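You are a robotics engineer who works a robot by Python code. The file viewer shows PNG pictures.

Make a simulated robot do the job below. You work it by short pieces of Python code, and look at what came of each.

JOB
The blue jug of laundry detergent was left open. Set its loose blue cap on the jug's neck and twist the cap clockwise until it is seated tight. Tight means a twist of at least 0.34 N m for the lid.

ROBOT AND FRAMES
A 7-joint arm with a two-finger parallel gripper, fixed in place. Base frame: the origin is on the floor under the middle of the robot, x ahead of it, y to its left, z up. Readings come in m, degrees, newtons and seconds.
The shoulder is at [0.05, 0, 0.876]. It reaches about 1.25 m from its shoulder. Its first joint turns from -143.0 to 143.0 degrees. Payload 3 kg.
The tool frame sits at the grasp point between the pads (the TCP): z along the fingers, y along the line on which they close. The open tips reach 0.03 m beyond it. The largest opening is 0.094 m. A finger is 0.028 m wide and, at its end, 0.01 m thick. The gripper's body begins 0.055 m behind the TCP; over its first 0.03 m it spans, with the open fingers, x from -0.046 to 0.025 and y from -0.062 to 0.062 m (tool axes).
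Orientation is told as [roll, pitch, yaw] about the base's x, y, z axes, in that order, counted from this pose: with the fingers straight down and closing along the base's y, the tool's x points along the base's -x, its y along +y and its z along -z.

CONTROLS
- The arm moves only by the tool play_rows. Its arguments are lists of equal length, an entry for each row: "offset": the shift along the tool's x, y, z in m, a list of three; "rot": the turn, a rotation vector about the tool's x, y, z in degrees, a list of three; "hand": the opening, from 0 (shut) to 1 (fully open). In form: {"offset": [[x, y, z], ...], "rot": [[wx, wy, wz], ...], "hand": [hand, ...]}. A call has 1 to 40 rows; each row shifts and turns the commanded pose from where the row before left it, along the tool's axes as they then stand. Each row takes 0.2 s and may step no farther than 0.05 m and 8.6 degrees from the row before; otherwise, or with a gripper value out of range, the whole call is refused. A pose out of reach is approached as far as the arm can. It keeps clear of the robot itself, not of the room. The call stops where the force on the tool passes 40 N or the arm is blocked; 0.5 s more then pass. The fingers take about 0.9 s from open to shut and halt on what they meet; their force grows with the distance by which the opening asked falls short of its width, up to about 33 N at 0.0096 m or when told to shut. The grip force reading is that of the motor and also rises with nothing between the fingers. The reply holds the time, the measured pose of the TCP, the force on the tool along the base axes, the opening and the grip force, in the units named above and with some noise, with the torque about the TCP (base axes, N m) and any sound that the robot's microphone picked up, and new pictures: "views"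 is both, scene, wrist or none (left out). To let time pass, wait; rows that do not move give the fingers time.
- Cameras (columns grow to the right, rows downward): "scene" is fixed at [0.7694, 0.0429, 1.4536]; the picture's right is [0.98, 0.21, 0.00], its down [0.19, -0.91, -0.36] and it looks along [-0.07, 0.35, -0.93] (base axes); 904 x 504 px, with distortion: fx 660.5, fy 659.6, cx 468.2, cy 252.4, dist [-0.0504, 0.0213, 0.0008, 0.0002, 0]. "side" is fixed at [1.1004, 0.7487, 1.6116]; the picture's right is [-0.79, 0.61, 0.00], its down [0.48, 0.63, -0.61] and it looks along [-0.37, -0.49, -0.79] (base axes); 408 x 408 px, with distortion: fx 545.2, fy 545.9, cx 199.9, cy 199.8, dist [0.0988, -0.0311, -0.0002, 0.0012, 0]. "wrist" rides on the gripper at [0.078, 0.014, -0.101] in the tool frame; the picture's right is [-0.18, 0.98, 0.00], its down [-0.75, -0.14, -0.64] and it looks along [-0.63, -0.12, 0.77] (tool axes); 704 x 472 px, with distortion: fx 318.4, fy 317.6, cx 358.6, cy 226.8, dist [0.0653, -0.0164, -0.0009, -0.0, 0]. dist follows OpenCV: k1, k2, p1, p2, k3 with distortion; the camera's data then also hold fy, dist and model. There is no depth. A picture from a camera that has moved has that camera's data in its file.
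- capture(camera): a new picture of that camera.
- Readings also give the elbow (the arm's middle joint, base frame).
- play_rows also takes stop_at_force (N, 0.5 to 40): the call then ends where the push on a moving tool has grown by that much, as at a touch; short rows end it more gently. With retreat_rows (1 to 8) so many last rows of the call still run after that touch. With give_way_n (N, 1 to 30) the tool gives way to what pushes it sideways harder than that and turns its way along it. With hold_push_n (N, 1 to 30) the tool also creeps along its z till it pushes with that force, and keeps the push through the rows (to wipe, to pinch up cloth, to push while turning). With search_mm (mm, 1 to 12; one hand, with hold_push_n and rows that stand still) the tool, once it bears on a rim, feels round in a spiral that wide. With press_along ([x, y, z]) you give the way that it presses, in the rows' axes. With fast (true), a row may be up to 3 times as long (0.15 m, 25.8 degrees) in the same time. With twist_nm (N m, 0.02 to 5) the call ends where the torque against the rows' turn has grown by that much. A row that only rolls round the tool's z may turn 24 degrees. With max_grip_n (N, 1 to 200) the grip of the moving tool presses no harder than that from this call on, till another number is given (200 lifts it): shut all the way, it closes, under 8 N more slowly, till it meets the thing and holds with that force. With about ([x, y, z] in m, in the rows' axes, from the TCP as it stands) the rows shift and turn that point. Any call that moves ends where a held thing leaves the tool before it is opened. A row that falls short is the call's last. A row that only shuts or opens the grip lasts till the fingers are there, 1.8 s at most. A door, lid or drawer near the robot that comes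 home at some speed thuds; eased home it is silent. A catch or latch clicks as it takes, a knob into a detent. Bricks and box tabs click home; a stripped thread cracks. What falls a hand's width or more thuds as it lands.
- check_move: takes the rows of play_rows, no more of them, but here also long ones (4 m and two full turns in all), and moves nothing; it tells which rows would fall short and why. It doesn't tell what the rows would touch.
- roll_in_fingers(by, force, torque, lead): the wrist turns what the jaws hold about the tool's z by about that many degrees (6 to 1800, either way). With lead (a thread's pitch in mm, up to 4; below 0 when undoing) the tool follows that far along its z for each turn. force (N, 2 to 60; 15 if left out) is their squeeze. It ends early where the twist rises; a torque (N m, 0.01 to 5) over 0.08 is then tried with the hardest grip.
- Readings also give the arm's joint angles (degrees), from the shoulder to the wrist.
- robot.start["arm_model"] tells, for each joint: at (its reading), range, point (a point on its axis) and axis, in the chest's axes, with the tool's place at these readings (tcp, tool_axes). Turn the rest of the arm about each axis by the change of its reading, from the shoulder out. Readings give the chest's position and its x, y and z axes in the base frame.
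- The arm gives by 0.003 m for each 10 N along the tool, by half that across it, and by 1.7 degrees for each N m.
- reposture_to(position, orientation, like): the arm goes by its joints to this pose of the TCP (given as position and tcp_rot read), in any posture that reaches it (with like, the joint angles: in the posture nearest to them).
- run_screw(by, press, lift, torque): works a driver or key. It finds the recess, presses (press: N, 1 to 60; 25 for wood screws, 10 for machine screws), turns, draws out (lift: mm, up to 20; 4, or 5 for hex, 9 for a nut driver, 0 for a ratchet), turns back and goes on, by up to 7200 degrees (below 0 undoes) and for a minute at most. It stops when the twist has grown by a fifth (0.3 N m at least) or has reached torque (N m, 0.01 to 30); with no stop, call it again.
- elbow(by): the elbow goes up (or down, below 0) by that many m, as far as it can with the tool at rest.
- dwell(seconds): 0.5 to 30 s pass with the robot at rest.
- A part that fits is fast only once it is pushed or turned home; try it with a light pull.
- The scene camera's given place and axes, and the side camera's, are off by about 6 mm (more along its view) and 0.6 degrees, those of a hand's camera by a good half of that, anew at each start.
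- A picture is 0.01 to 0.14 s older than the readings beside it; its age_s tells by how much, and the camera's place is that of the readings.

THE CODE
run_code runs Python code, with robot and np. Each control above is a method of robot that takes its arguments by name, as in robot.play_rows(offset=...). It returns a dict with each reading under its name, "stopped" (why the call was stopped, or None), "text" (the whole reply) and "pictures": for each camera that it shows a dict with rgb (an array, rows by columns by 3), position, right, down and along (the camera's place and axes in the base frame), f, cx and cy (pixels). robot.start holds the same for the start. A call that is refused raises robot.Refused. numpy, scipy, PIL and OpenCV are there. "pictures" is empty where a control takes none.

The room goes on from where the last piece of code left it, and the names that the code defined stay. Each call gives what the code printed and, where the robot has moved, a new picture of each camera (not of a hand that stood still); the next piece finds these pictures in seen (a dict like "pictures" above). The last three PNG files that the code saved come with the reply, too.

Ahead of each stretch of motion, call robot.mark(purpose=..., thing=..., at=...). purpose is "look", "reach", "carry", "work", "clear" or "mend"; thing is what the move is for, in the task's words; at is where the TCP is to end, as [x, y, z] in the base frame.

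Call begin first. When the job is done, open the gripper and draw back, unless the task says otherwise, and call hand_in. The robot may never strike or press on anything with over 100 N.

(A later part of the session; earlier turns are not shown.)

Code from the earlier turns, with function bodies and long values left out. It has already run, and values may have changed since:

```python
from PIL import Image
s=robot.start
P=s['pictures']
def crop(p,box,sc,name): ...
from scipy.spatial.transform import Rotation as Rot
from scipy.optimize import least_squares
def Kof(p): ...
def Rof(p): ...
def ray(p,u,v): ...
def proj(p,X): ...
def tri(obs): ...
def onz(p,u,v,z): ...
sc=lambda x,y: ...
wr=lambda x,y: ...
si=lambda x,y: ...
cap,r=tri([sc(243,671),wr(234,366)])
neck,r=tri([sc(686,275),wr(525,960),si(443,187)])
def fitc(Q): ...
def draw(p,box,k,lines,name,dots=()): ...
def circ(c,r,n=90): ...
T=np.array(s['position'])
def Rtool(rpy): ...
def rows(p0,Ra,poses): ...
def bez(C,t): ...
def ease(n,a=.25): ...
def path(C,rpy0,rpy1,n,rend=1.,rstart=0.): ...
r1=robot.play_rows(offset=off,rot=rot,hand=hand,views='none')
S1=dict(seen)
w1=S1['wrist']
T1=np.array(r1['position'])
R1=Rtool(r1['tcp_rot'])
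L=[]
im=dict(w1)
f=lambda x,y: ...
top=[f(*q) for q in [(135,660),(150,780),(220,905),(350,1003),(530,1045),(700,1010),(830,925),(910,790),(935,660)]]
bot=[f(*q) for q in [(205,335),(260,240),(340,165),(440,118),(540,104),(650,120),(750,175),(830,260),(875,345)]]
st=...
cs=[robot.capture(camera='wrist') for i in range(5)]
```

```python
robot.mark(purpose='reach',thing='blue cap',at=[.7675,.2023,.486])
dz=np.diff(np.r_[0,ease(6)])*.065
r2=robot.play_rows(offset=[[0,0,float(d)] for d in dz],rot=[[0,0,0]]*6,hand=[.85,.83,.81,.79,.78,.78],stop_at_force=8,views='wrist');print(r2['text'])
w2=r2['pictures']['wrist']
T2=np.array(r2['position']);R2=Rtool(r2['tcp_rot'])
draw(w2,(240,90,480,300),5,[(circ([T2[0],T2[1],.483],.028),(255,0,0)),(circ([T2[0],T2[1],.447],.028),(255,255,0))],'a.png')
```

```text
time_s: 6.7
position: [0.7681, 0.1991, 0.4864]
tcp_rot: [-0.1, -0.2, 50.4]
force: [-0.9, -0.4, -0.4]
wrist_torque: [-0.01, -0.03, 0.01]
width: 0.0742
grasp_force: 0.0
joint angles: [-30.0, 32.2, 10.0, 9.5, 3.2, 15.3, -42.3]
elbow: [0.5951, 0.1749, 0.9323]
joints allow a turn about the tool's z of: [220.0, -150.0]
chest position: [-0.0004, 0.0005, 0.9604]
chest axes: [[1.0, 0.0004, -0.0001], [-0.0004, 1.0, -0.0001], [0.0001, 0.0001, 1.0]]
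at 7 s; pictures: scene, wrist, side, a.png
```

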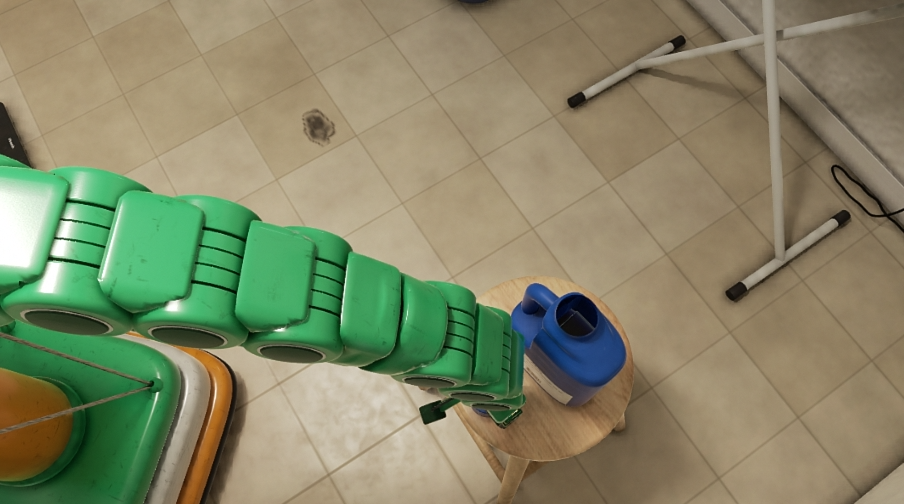

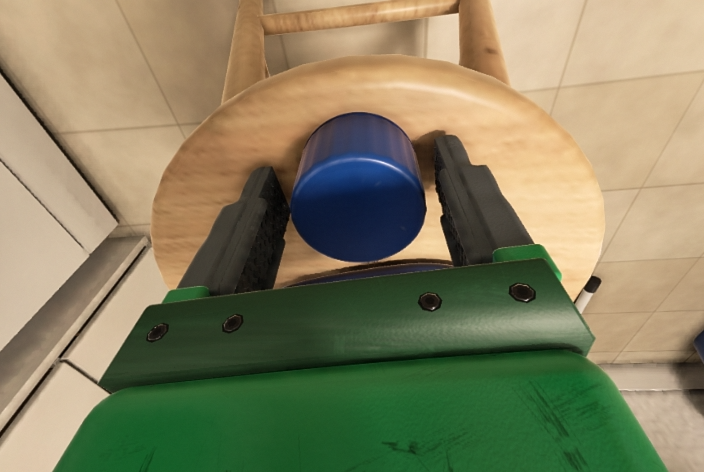

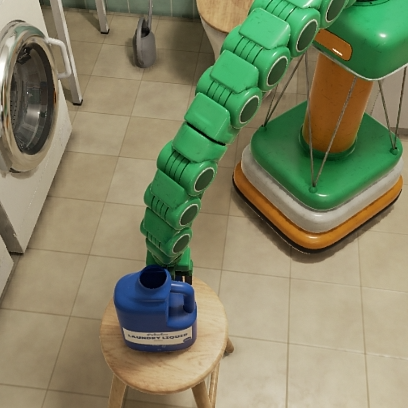

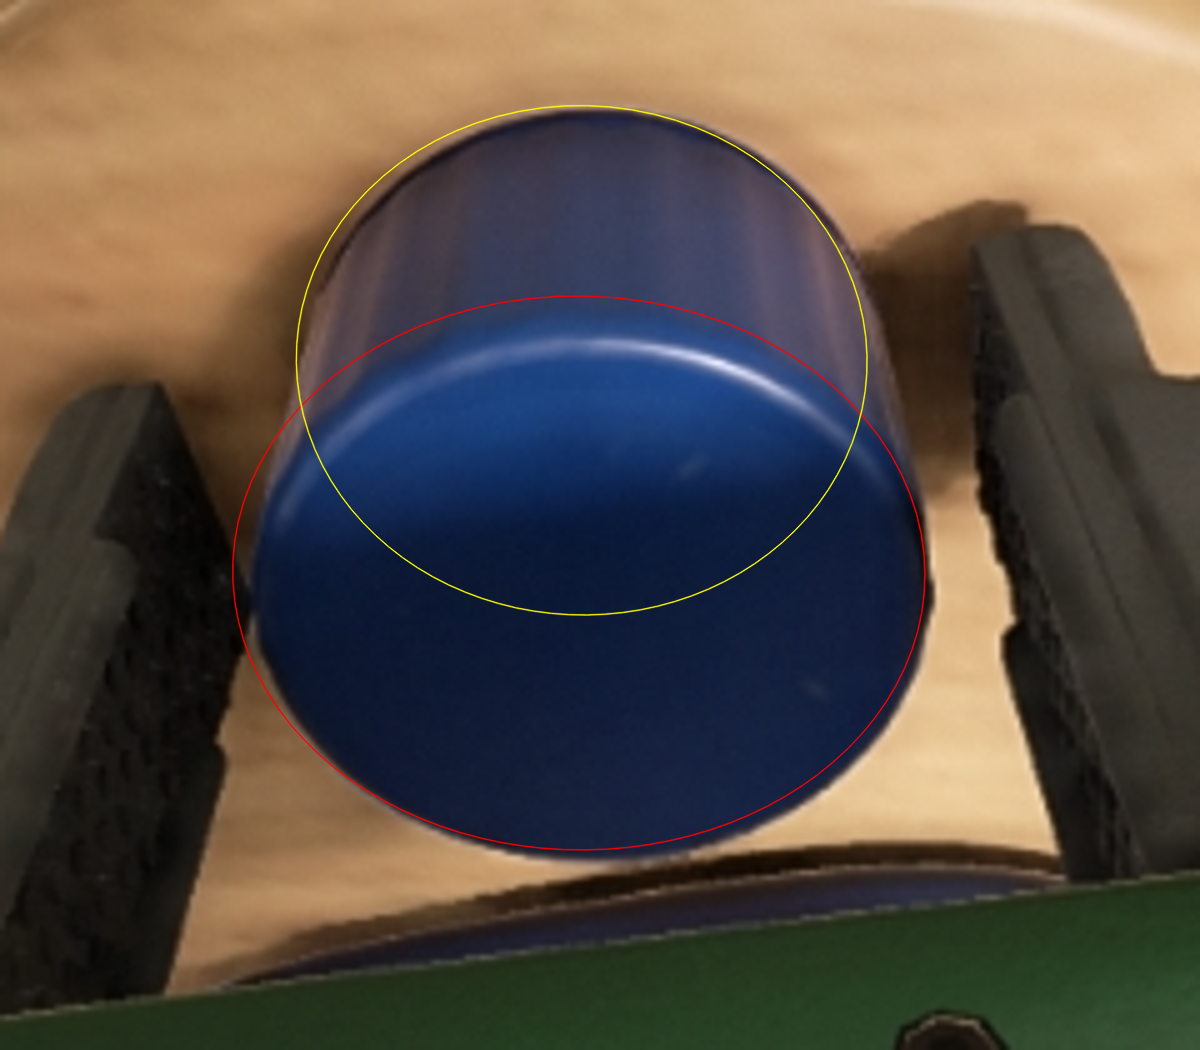

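```python
Rc=(Rof(w1)@R1+Rof(w2)@R2+Rof(P['wrist'])@Rtool(s['tcp_rot']))/3
U,_,Vt=np.linalg.svd(Rc);Rc=U@Vt
print(R2.T@(w2['position']-T2))
def toolcam(dp,dr=(0,0,0)):
    R=Rc@Rot.from_rotvec(dr,degrees=True).as_matrix().T
    c=dict(w2);c['position']=np.array([.078,.014,-.101])+dp;c['right'],c['down'],c['along']=R;return c
obs=np.array([(328,236),(427,462),(1208,85),(1211,350)])/5+np.array([200,120])-.4
def res(x):
    h=x[6];w=.04+x[7]
    X=np.array([[h,-w,.03],[-h,-w,.03],[h,w,.03],[-h,w,.03]])
    return np.r_[(proj(toolcam(x[:3],x[3:6]),X)-obs).ravel()/.7,x[:3]/.002,x[3:6]/.25,(h-.014)/.0005,x[7]/.0004]
so=least_squares(res,np.r_[np.zeros(6),.014,0],x_scale=[.001]*3+[.1]*3+[.001]*2);print(so.x,so.fun)
TC=toolcam(so.x[:3],so.x[3:6])
f=lambda x,y:(TC,240+x/5-.4,90+y/5-.4)
top=[f(*q) for q in [(252,600),(270,680),(330,765),(450,835),(600,861),(740,835),(850,765),(915,675),(935,590)]]
bot=[f(*q) for q in [(322,290),(360,215),(420,160),(500,122),(590,109),(680,120),(760,158),(820,212),(860,270)]]
for z in (0,.002,.004,.006): print('top',z,fitc([onz(*o,z) for o in top]))
for z in (.034,.036,.038,.04,.042): print('bot',z,fitc([onz(*o,z) for o in bot]))
# scratch marks triangulated between the two wrist views
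for a,b in (((645,478),(692,466)),((797,785),(815,688))):
    print(tri([(w1,290+a[0]/8-.44,55+a[1]/8-.44),(w2,240+b[0]/5-.4,90+b[1]/5-.4)]))
```

```text
[ 0.0775  0.0159 -0.1006]
[ 0.0004  0.0018 -0.0003  0.018  -0.0144 -0.1433  0.0137 -0.    ] [ 0.1409 -0.44   -0.0214  1.038  -0.0855  0.0967  0.1131 -0.6513  0.1864
  0.9113 -0.1417  0.072  -0.0577 -0.5731 -0.6876 -0.0504]
top 0 [0.001  0.0012 0.0271]
top 0.002 [-0.0005  0.0009  0.0277]
top 0.004 [-0.002   0.0006  0.0282]
top 0.006 [-0.0036  0.0003  0.0288]
bot 0.034 [0.003  0.0016 0.027 ]
bot 0.036 [0.0019 0.0014 0.0274]
bot 0.038 [0.0008 0.0012 0.0278]
bot 0.04 [-0.0003  0.001   0.0282]
bot 0.042 [-0.0014  0.0008  0.0286]
(array([0.7527, 0.1974, 0.4814]), [array([-0.0002,  0.0002, -0.    ]), array([ 0.0002, -0.0002,  0.    ])])
(array([0.7621, 0.22  , 0.4824]), [array([-0.0002,  0.0002, -0.    ]), array([ 0.0002, -0.0002,  0.    ])])
at 7 s; pictures: none, as the robot has not moved
```

```python
robot.mark(purpose='reach',thing='blue cap',at=[.768,.201,.486])
r3=robot.play_rows(offset=[[-.0008,.0009,0],[0,0,0],[0,0,0]],rot=[[0,0,0]]*3,hand=[.68,0,0],views='wrist');print(r3['text'])
w3=r3['pictures']['wrist']
def tc(w):
    c=dict(TC);c['rgb']=w['rgb'];return c
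draw(tc(w3),(240,90,480,300),5,[(circ([0,0,.003],.028),(255,0,0)),(circ([0,0,.040],.028),(255,255,0))],'a.png')
```

```text
time_s: 7.5
position: [0.7672, 0.2024, 0.4854]
tcp_rot: [-0.1, -0.1, 50.4]
force: [0.6, 0.5, 1.4]
mean force: [0.33, -0.31, 0.08]
wrist_torque: [-0.01, -0.02, 0.02]
width: 0.0574
grasp_force: 32.9
joint angles: [-30.0, 32.2, 9.9, 9.4, 3.2, 15.3, -42.2]
elbow: [0.5942, 0.1781, 0.9364]
joints allow a turn about the tool's z of: [220.0, -150.0]
chest position: [-0.0004, 0.0005, 0.9604]
chest axes: [[1.0, 0.0004, -0.0001], [-0.0004, 1.0, -0.0001], [0.0001, 0.0001, 1.0]]
at 8 s; pictures: scene, wrist, side, a.png
```

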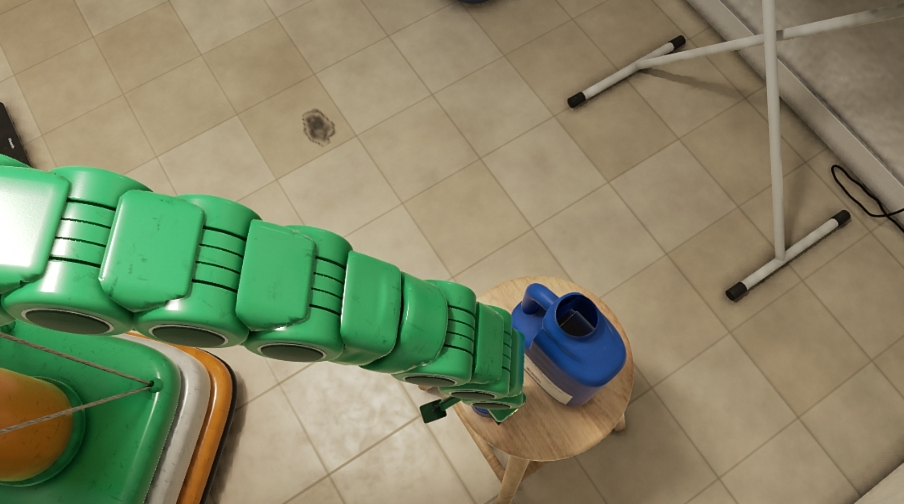

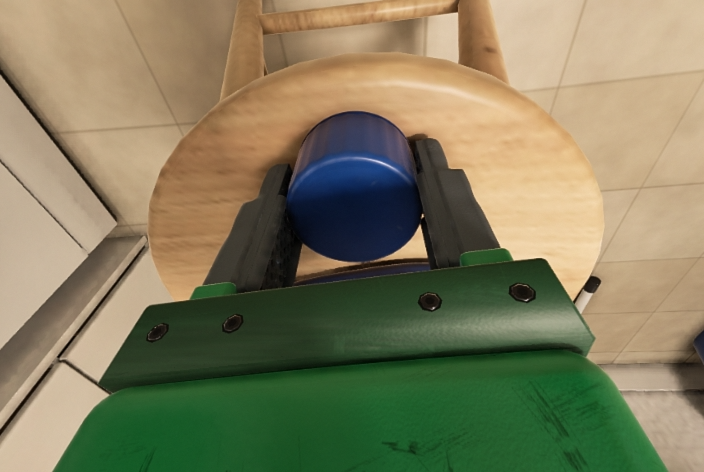

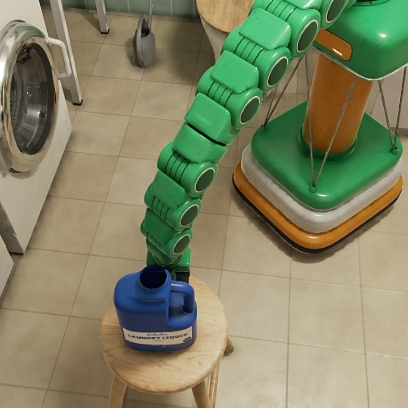

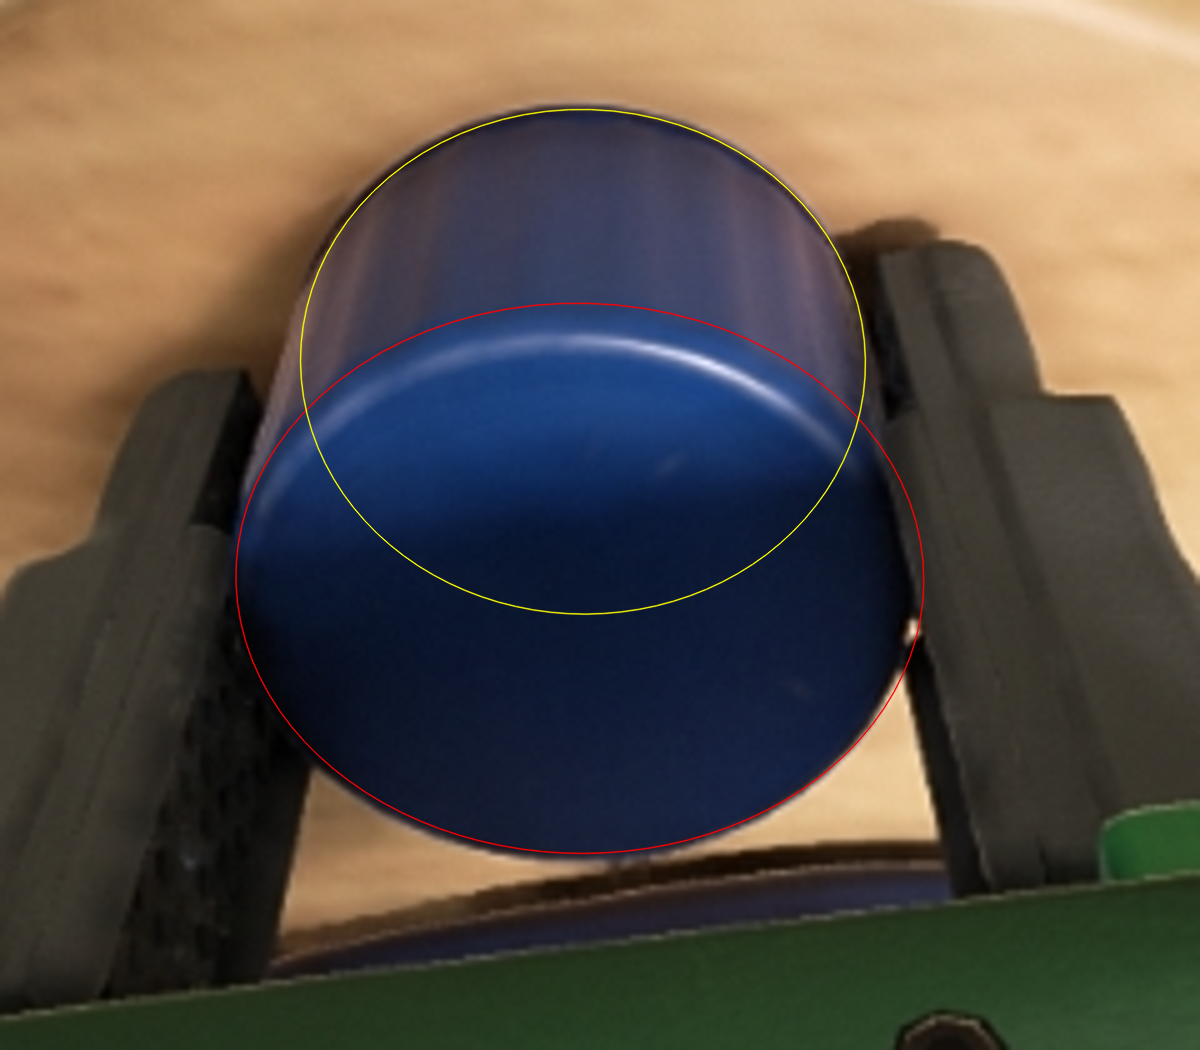

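```python
p0=np.array([.7675,.2012,.4857]);rp0=[0,-.1,50.4];goal=np.array([.832,.268,.785])
C=[p0,[.757,.19,.70],[.75,.185,.81],goal]
tt=np.linspace(0,1,400);Q=np.array([bez(C,t) for t in tt]);S=np.r_[0,np.cumsum(np.linalg.norm(np.diff(Q,axis=0),axis=1))]
v=np.array([.3,.7,1,1,1,.9,.8,.7,.6,.55,.5,.48,.46,.44,.42,.4,.38,.35,.3,.25,.18,.1]);u=np.cumsum(v)/v.sum()*S[-1]
dy=np.array([0,0,0,0,0,3,6]+[8.5]*13+[6,2.1]);yaw=50.4+np.cumsum(dy)
ps=[(bez(C,np.interp(a,S,tt)),Rtool([0,0,y])) for a,y in zip(u,yaw)]
for (p,_),y in zip(ps,yaw): print(p,round(y,1),round(np.linalg.norm(p[:2]-neck[:2]),3))
off,rot=rows(p0,Rtool(rp0),ps);hand=[0]*len(off)
print(robot.check_move(offset=off,rot=rot,hand=hand)['text'])
print(robot.check_move(offset=off+[[0,0,.02]]*3,rot=rot+[[0,0,110]]*3,hand=hand+[0]*3)['text'])
```

```text
[0.767  0.2007 0.4951] 50.4 0.117
[0.766  0.1996 0.5171] 50.4 0.118
[0.7645 0.198  0.5484] 50.4 0.12
[0.7631 0.1967 0.5798] 50.4 0.122
[0.762  0.1956 0.6112] 50.4 0.124
[0.7614 0.1951 0.6395] 53.4 0.125
[0.7613 0.1951 0.6646] 59.4 0.125
[0.7619 0.1958 0.6866] 67.9 0.124
[0.763  0.197  0.7054] 76.4 0.122
[0.7647 0.1989 0.7225] 84.9 0.12
[0.7672 0.2016 0.7377] 93.4 0.116
[0.7708 0.2053 0.7519] 101.9 0.111
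[0.7757 0.2104 0.7645] 110.4 0.104
[0.782  0.2171 0.7748] 118.9 0.095
[0.7897 0.2249 0.7821] 127.4 0.084
[0.7979 0.2333 0.7864] 135.9 0.072
[0.8062 0.2418 0.7882] 144.4 0.06
[0.8139 0.2496 0.7884] 152.9 0.049
[0.8205 0.2563 0.7877] 161.4 0.04
[0.8259 0.2618 0.7866] 169.9 0.032
[0.8298 0.2658 0.7856] 175.9 0.027
[0.832 0.268 0.785] 178.0 0.024
every row is in reach
every row is in reach
at 8 s; pictures: scene, wrist, side
```

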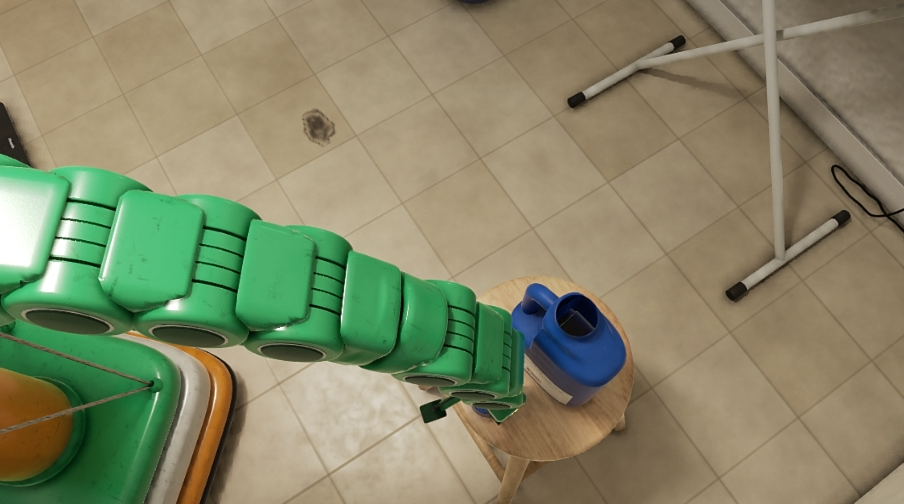

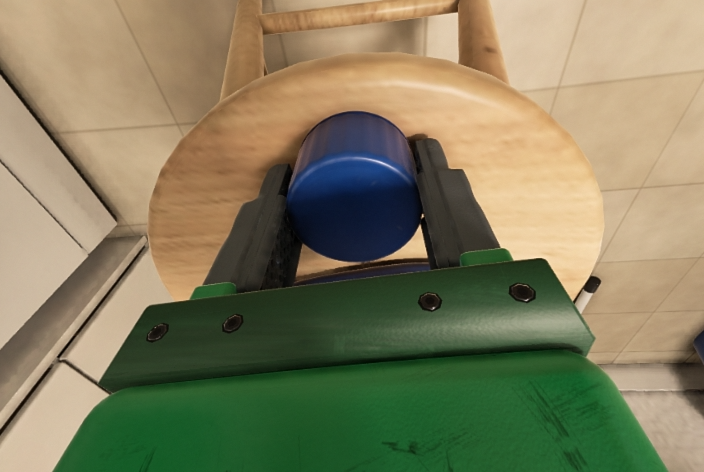

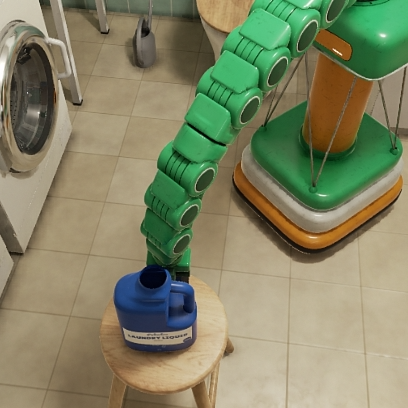

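```python
robot.mark(purpose='carry',thing='blue cap',at=goal.tolist())
r4=robot.play_rows(offset=off,rot=rot,hand=hand,views='none');print(r4['text'])
```

```text
time_s: 12.4
position: [0.8302, 0.2703, 0.786]
tcp_rot: [0.3, 0.0, 177.6]
force: [0.5, -0.2, 0.5]
wrist_torque: [0.01, 0.04, 0.02]
width: 0.0572
grasp_force: 32.7
joint angles: [-21.2, 25.5, 1.4, 6.9, -0.9, 25.3, -159.0]
elbow: [0.5981, 0.1942, 1.1434]
joints allow a turn about the tool's z of: [340.0, -20.0]
chest position: [-0.0004, 0.0005, 0.9604]
chest axes: [[1.0, 0.0004, -0.0001], [-0.0004, 1.0, -0.0001], [0.0001, 0.0001, 1.0]]
at 12 s; pictures: scene, wrist, side
```

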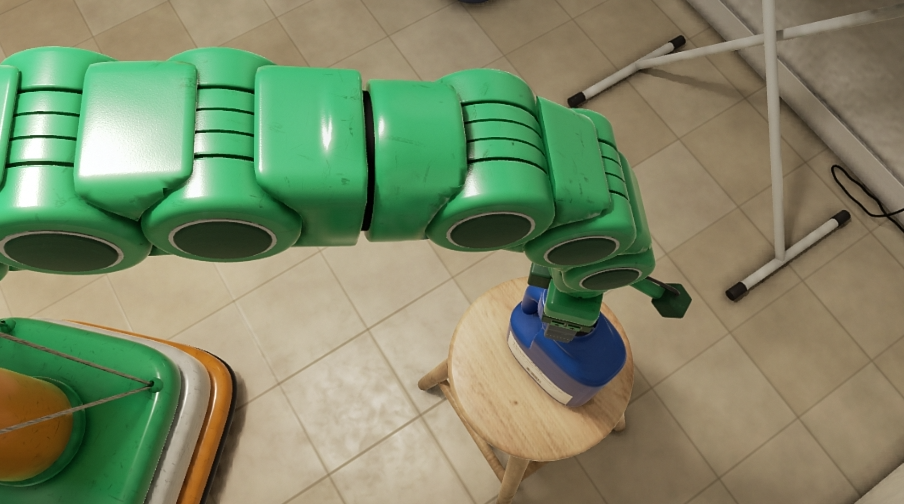

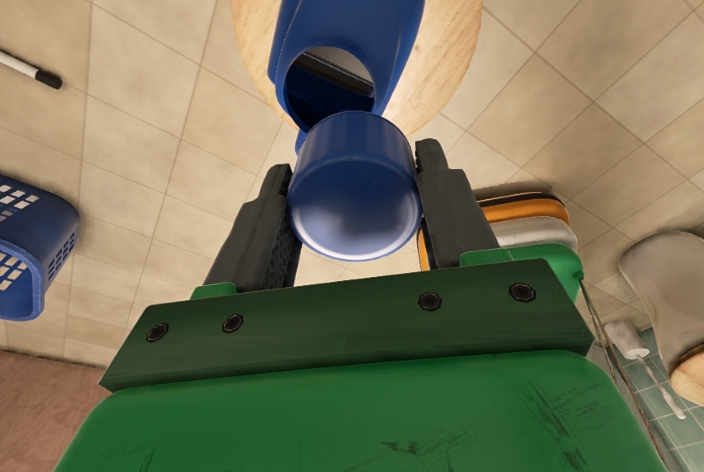

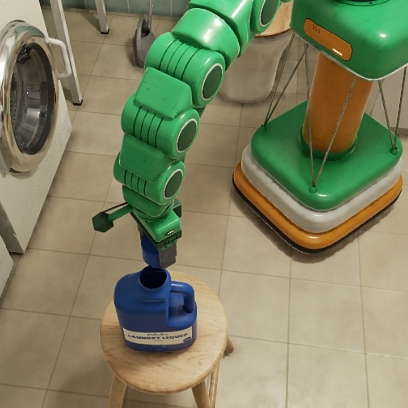

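```python
def avg(cam,n=6):
    cs=[robot.capture(camera=cam)['pictures'][cam] for i in range(n)]
    c=dict(cs[0]);c['rgb']=np.mean([a['rgb'] for a in cs],0).astype(np.uint8);return c
def gam(p,g=.65):
    c=dict(p);c['rgb']=(255*(p['rgb']/255.)**g).astype(np.uint8);return c
w4=avg('wrist');s4=avg('side')
T4=np.array(r4['position']);R4=Rtool(r4['tcp_rot'])
print(w4['position']-R4@np.array([.078,.014,-.101]))
nt=R4.T@(neck-T4);print(nt)
draw(gam(tc(w4)),(265,25,405,145),9,[(circ(nt,.026),(255,0,0))],'a.png')
draw(gam(s4),(120,215,200,305),12,[(circ(neck,.026),(255,0,0)),(circ(T4-[0,0,.04],.0285),(255,255,0))],'b.png')
```

```text
[0.8304 0.2694 0.784 ]
[ 0.0217 -0.0113  0.0886]
at 12 s; pictures: a.png, b.png
```

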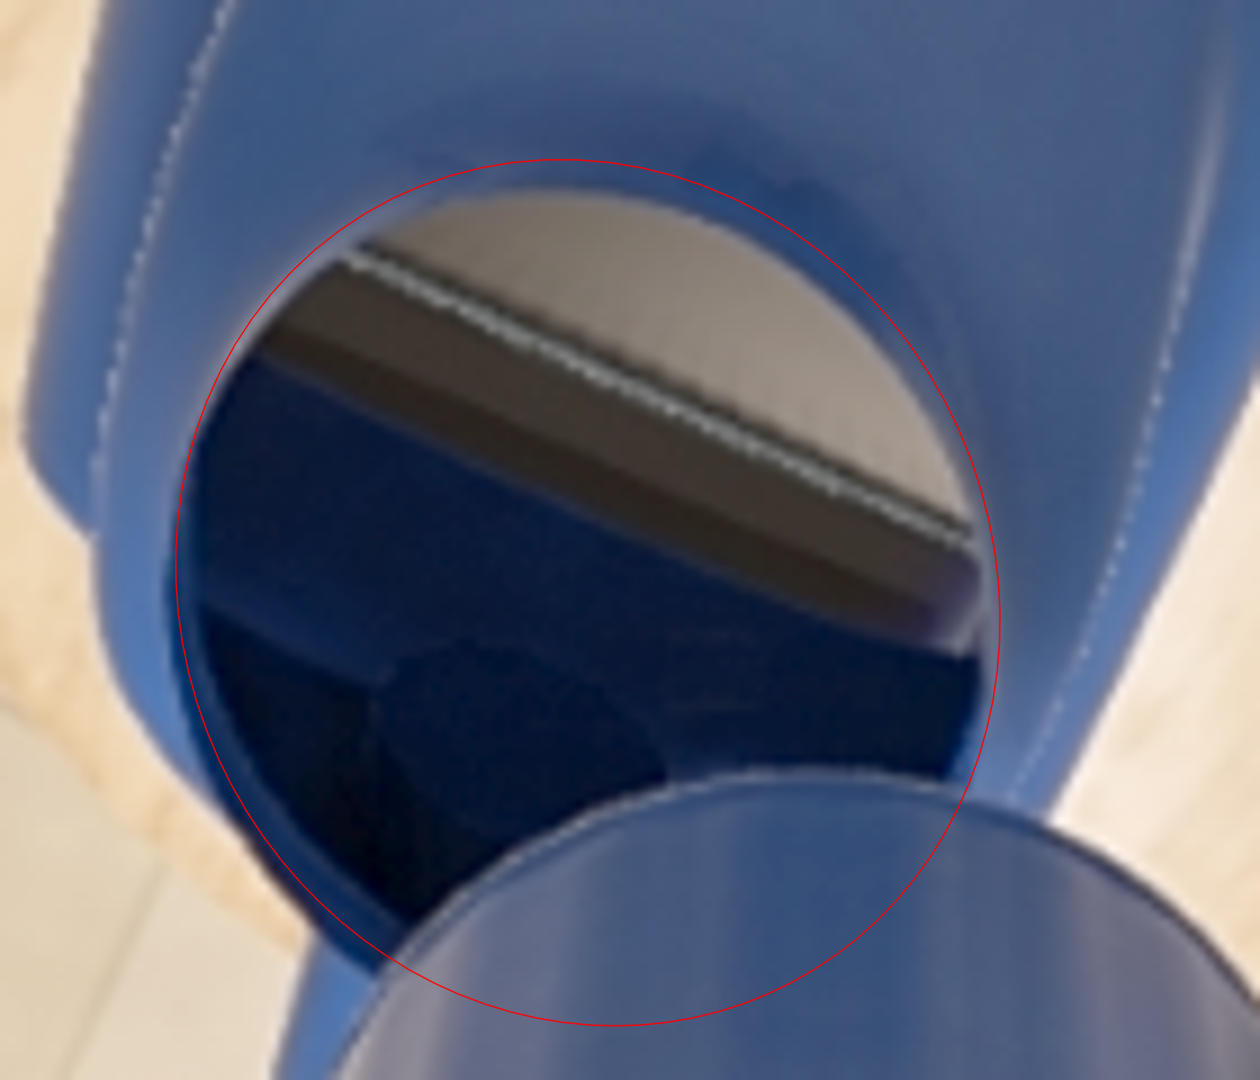

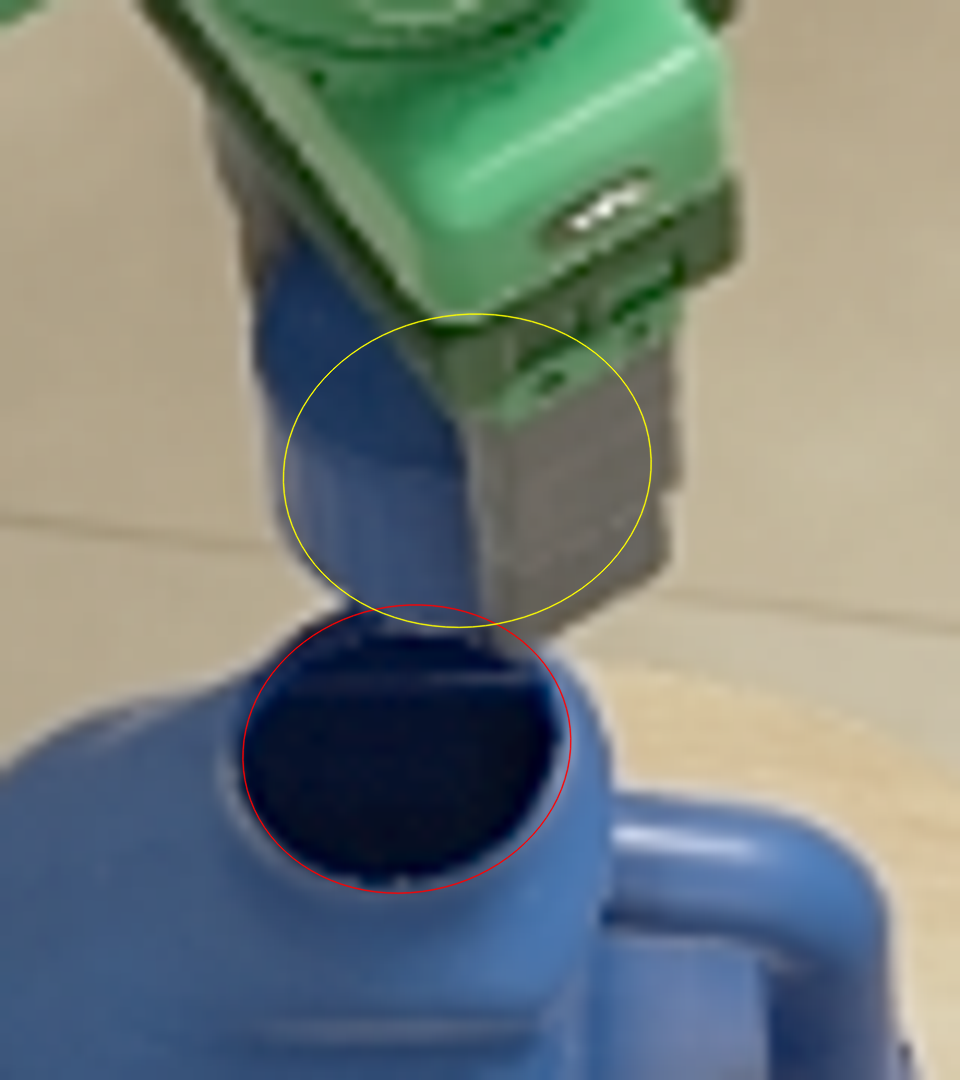

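```python
f=lambda x,y:(TC,265+x/9-.444,25+y/9-.444)
inner=[f(*q) for q in [(192,480),(215,400),(270,318),(345,250),(440,205),(550,188),(670,205),(780,255),(880,345),(945,445),(978,560),(980,660)]]
outer=[f(*q) for q in [(165,590),(175,690),(215,800),(310,925),(370,975)]]
for z in (.083,.086,.089,.092):
    Qi=np.array([onz(*o,z) for o in inner])[:,:2];Qo=np.array([onz(*o,z) for o in outer])[:,:2]
    so=least_squares(lambda x:np.r_[np.linalg.norm(Qi-x[:2],axis=1)-x[2],np.linalg.norm(Qo-x[:2],axis=1)-x[3]]*1000,[.02,-.01,.025,.027])
    print(z,fitc(Qi),so.x,np.abs(so.fun).max(),T4+R4@np.r_[so.x[:2],z])
```

```text
0.083 [ 0.0227 -0.0111  0.0247] [ 0.0225 -0.0111  0.0248  0.0258] 0.307499168996337 [0.8531 0.2801 0.7029]
0.086 [ 0.0218 -0.0115  0.0251] [ 0.0216 -0.0116  0.0253  0.0263] 0.3125050408855391 [0.8522 0.2805 0.6999]
0.089 [ 0.0209 -0.012   0.0255] [ 0.0206 -0.012   0.0257  0.0267] 0.317510902469887 [0.8513 0.281  0.6969]
0.092 [ 0.02   -0.0124  0.0259] [ 0.0197 -0.0125  0.0261  0.0271] 0.32251675266635815 [0.8504 0.2814 0.6939]
at 12 s; pictures: none, as the robot has not moved
```

```python
g=np.array([.021,-.0118,.038])
robot.mark(purpose='carry',thing='blue cap',at=(T4+R4@g).tolist())
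Q=np.array([bez([[0,0,0],[g[0],g[1],.008],g],t) for t in np.r_[0,ease(5)]])
r5=robot.play_rows(offset=np.diff(Q,axis=0).tolist(),rot=[[0,0,0]]*5,hand=[0]*5,views='none');print(r5['text'])
```

```text
time_s: 13.9
position: [0.8553, 0.2826, 0.7701]
tcp_rot: [-0.8, 0.7, 177.7]
force: [0.2, 1.5, 2.3]
wrist_torque: [-0.02, 0.03, 0.0]
width: 0.0573
grasp_force: 32.7
joint angles: [-20.2, 27.8, 0.7, 3.6, 0.2, 27.1, -159.0]
elbow: [0.6107, 0.1975, 1.1061]
joints allow a turn about the tool's z of: [330.0, -20.0]
chest position: [-0.0004, 0.0005, 0.9604]
chest axes: [[1.0, 0.0004, -0.0001], [-0.0004, 1.0, -0.0001], [0.0001, 0.0001, 1.0]]
stops so far: 1, the hardest at 42 N
stopped in row 5: the force on the tool passed its limit at 42 N (the readings are from after the stop); the commanded pose is now the measured one
at 14 s; hardest force stop 42 N; pictures: scene, wrist, side
```

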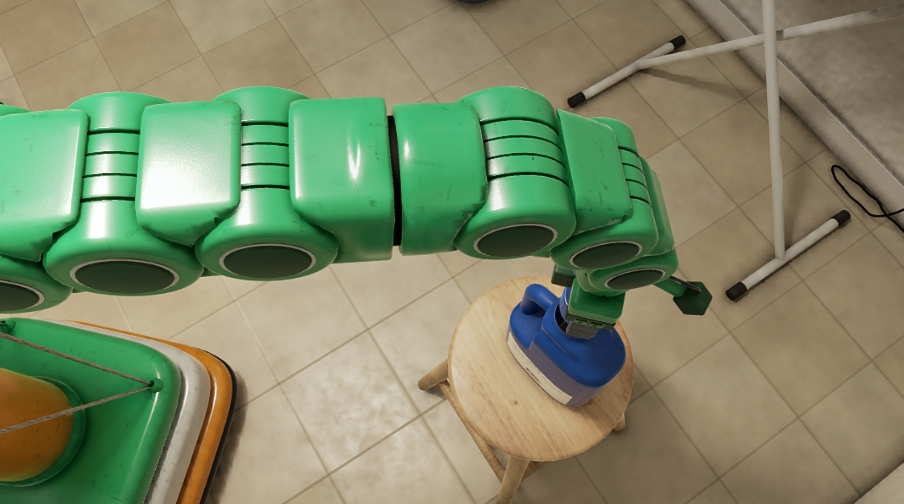

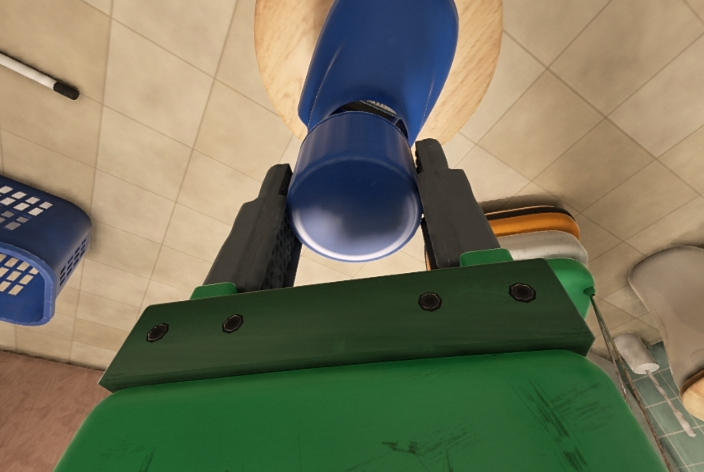

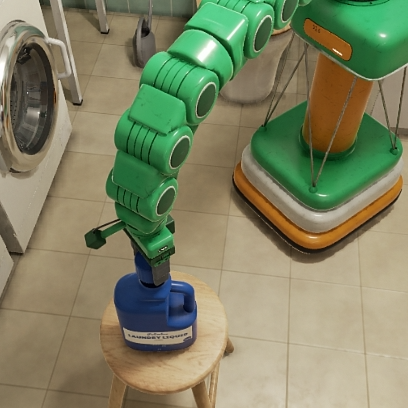

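```python
w5=avg('wrist');s5=avg('side');c5=avg('scene')
T5=np.array(r5['position']);R5=Rtool(r5['tcp_rot'])
print(w5['position']-R5@np.array([.078,.014,-.101]))
draw(gam(tc(w5)),(275,60,435,190),8,[(circ([0,0,.05],.0255),(255,0,0)),(circ([0,0,.04],.0285),(255,255,0))],'a.png')
draw(gam(s5),(115,225,195,305),12,[(circ(neck,.026),(255,0,0)),(circ(T5-[0,0,.04],.0285),(255,255,0))],'b.png')
crop(gam(w5),(275,60,435,190),8,'c.png')
```

```text
[0.8544 0.2834 0.7684]
at 14 s; pictures: a.png, b.png, c.png
```

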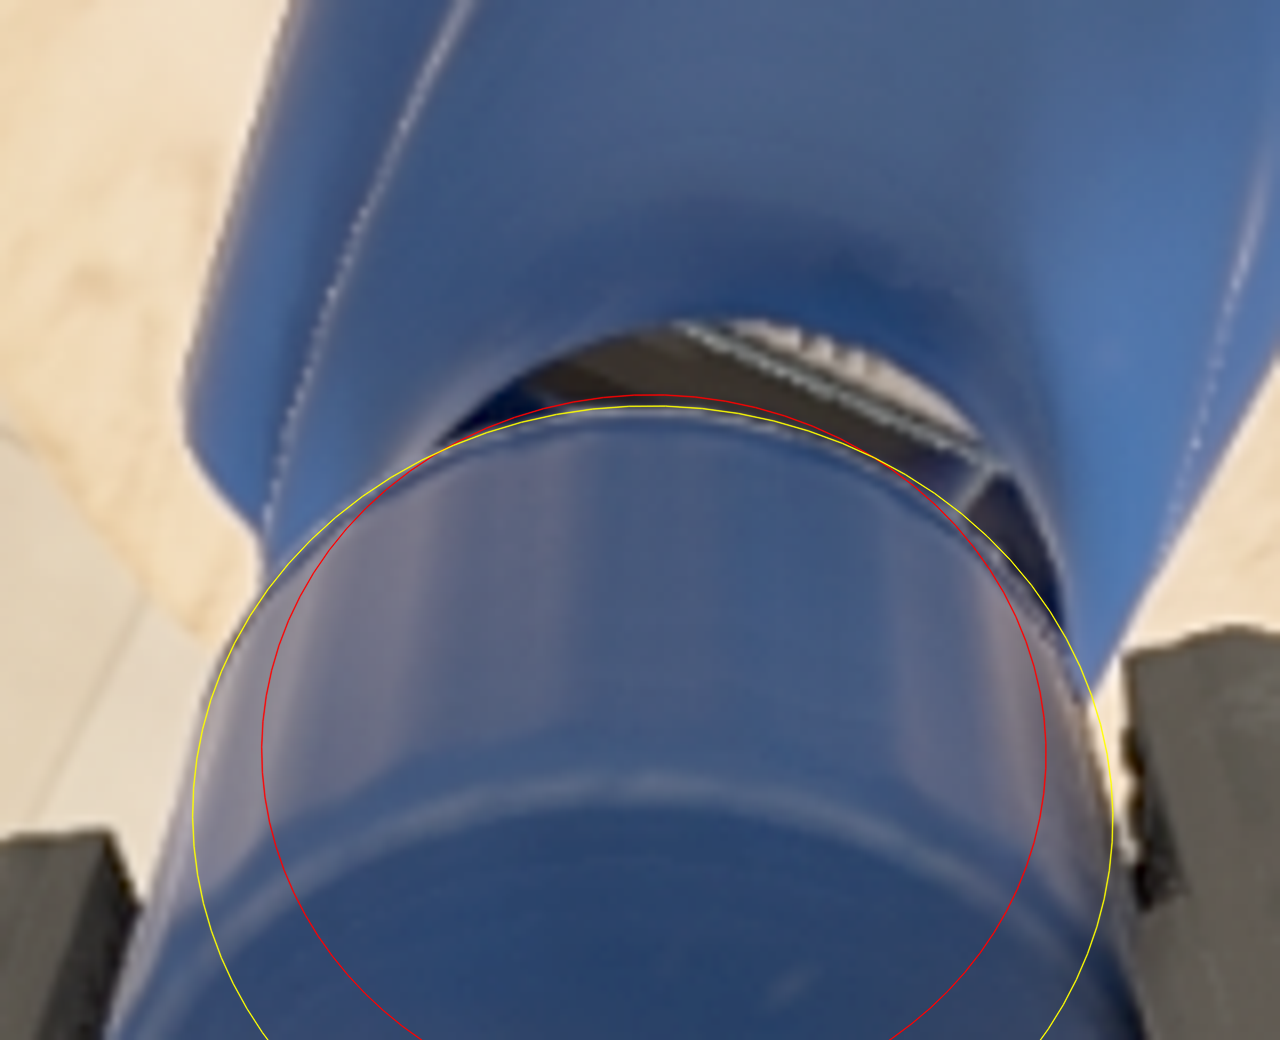

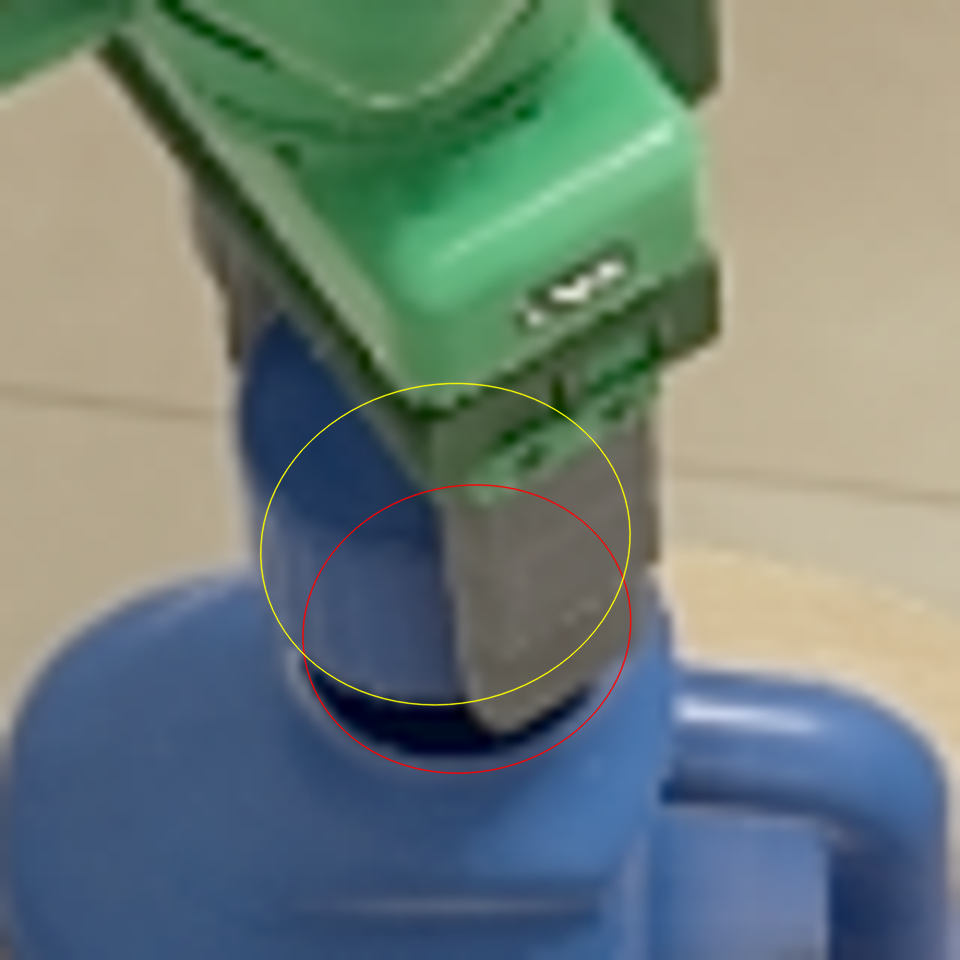

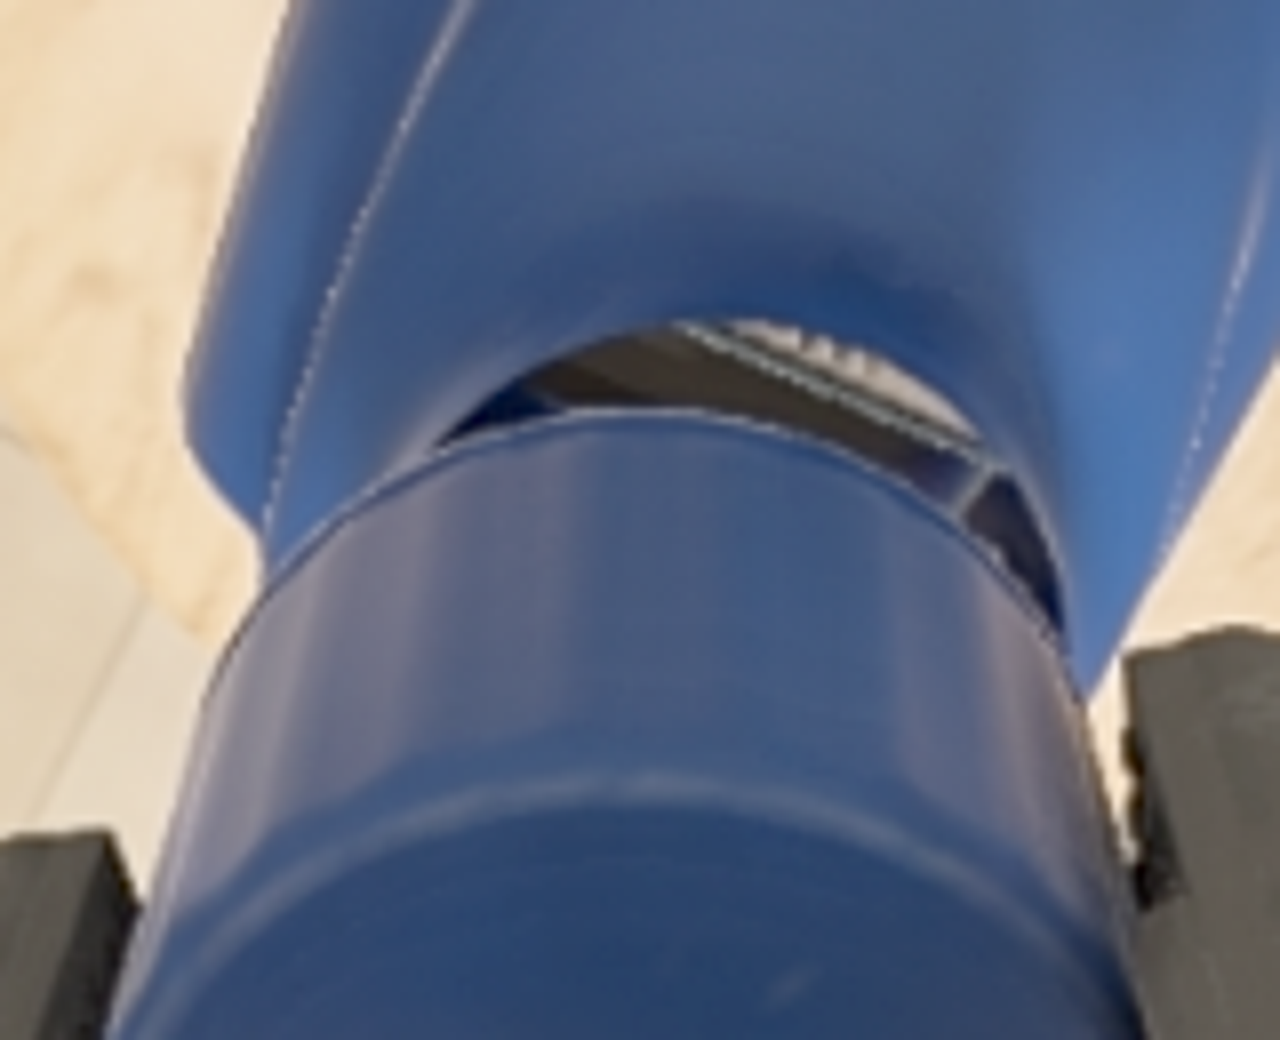

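```python
f=lambda x,y:(TC,275+x/8-.44,60+y/8-.44)
inner=[f(*q) for q in [(440,440),(510,378),(600,338),(710,320),(810,328),(900,365),(975,430),(1030,510),(1060,600)]]
for z in (.04,.05,.06,.07,.075):
    c=fitc([onz(*o,z) for o in inner]);print(z,c,T5+R5@np.r_[c[:2],z])
def side_by(ps,box,k,name,g=.7):
    ims=[np.array(Image.fromarray(gam(p,g)['rgb']).crop(box).resize(((box[2]-box[0])*k,(box[3]-box[1])*k),Image.BICUBIC)) for p in ps]
    Image.fromarray(np.hstack(ims)).save(name)
def dif(a,b):
    return {'rgb':np.clip(128+2*(a['rgb'].astype(int)-b['rgb']),0,255).astype(np.uint8)}
side_by([P['side'],s5,dif(s5,P['side'])],(100,220,210,365),6,'a.png')
side_by([P['scene'],c5,dif(c5,P['scene'])],(495,260,645,420),4,'b.png')
side_by([P['wrist']],(330,215,420,295),12,'c.png',1)
```

```text
0.04 [0.0116 0.0057 0.0207] [0.8672 0.277  0.7302]
0.05 [0.0069 0.005  0.0222] [0.8626 0.278  0.7201]
0.06 [0.0021 0.0043 0.0236] [0.858  0.2791 0.7101]
0.07 [-0.0026  0.0035  0.0251] [0.8534 0.2801 0.7   ]
0.075 [-0.005   0.0032  0.0258] [0.8512 0.2806 0.695 ]
at 14 s; pictures: a.png, b.png, c.png
```

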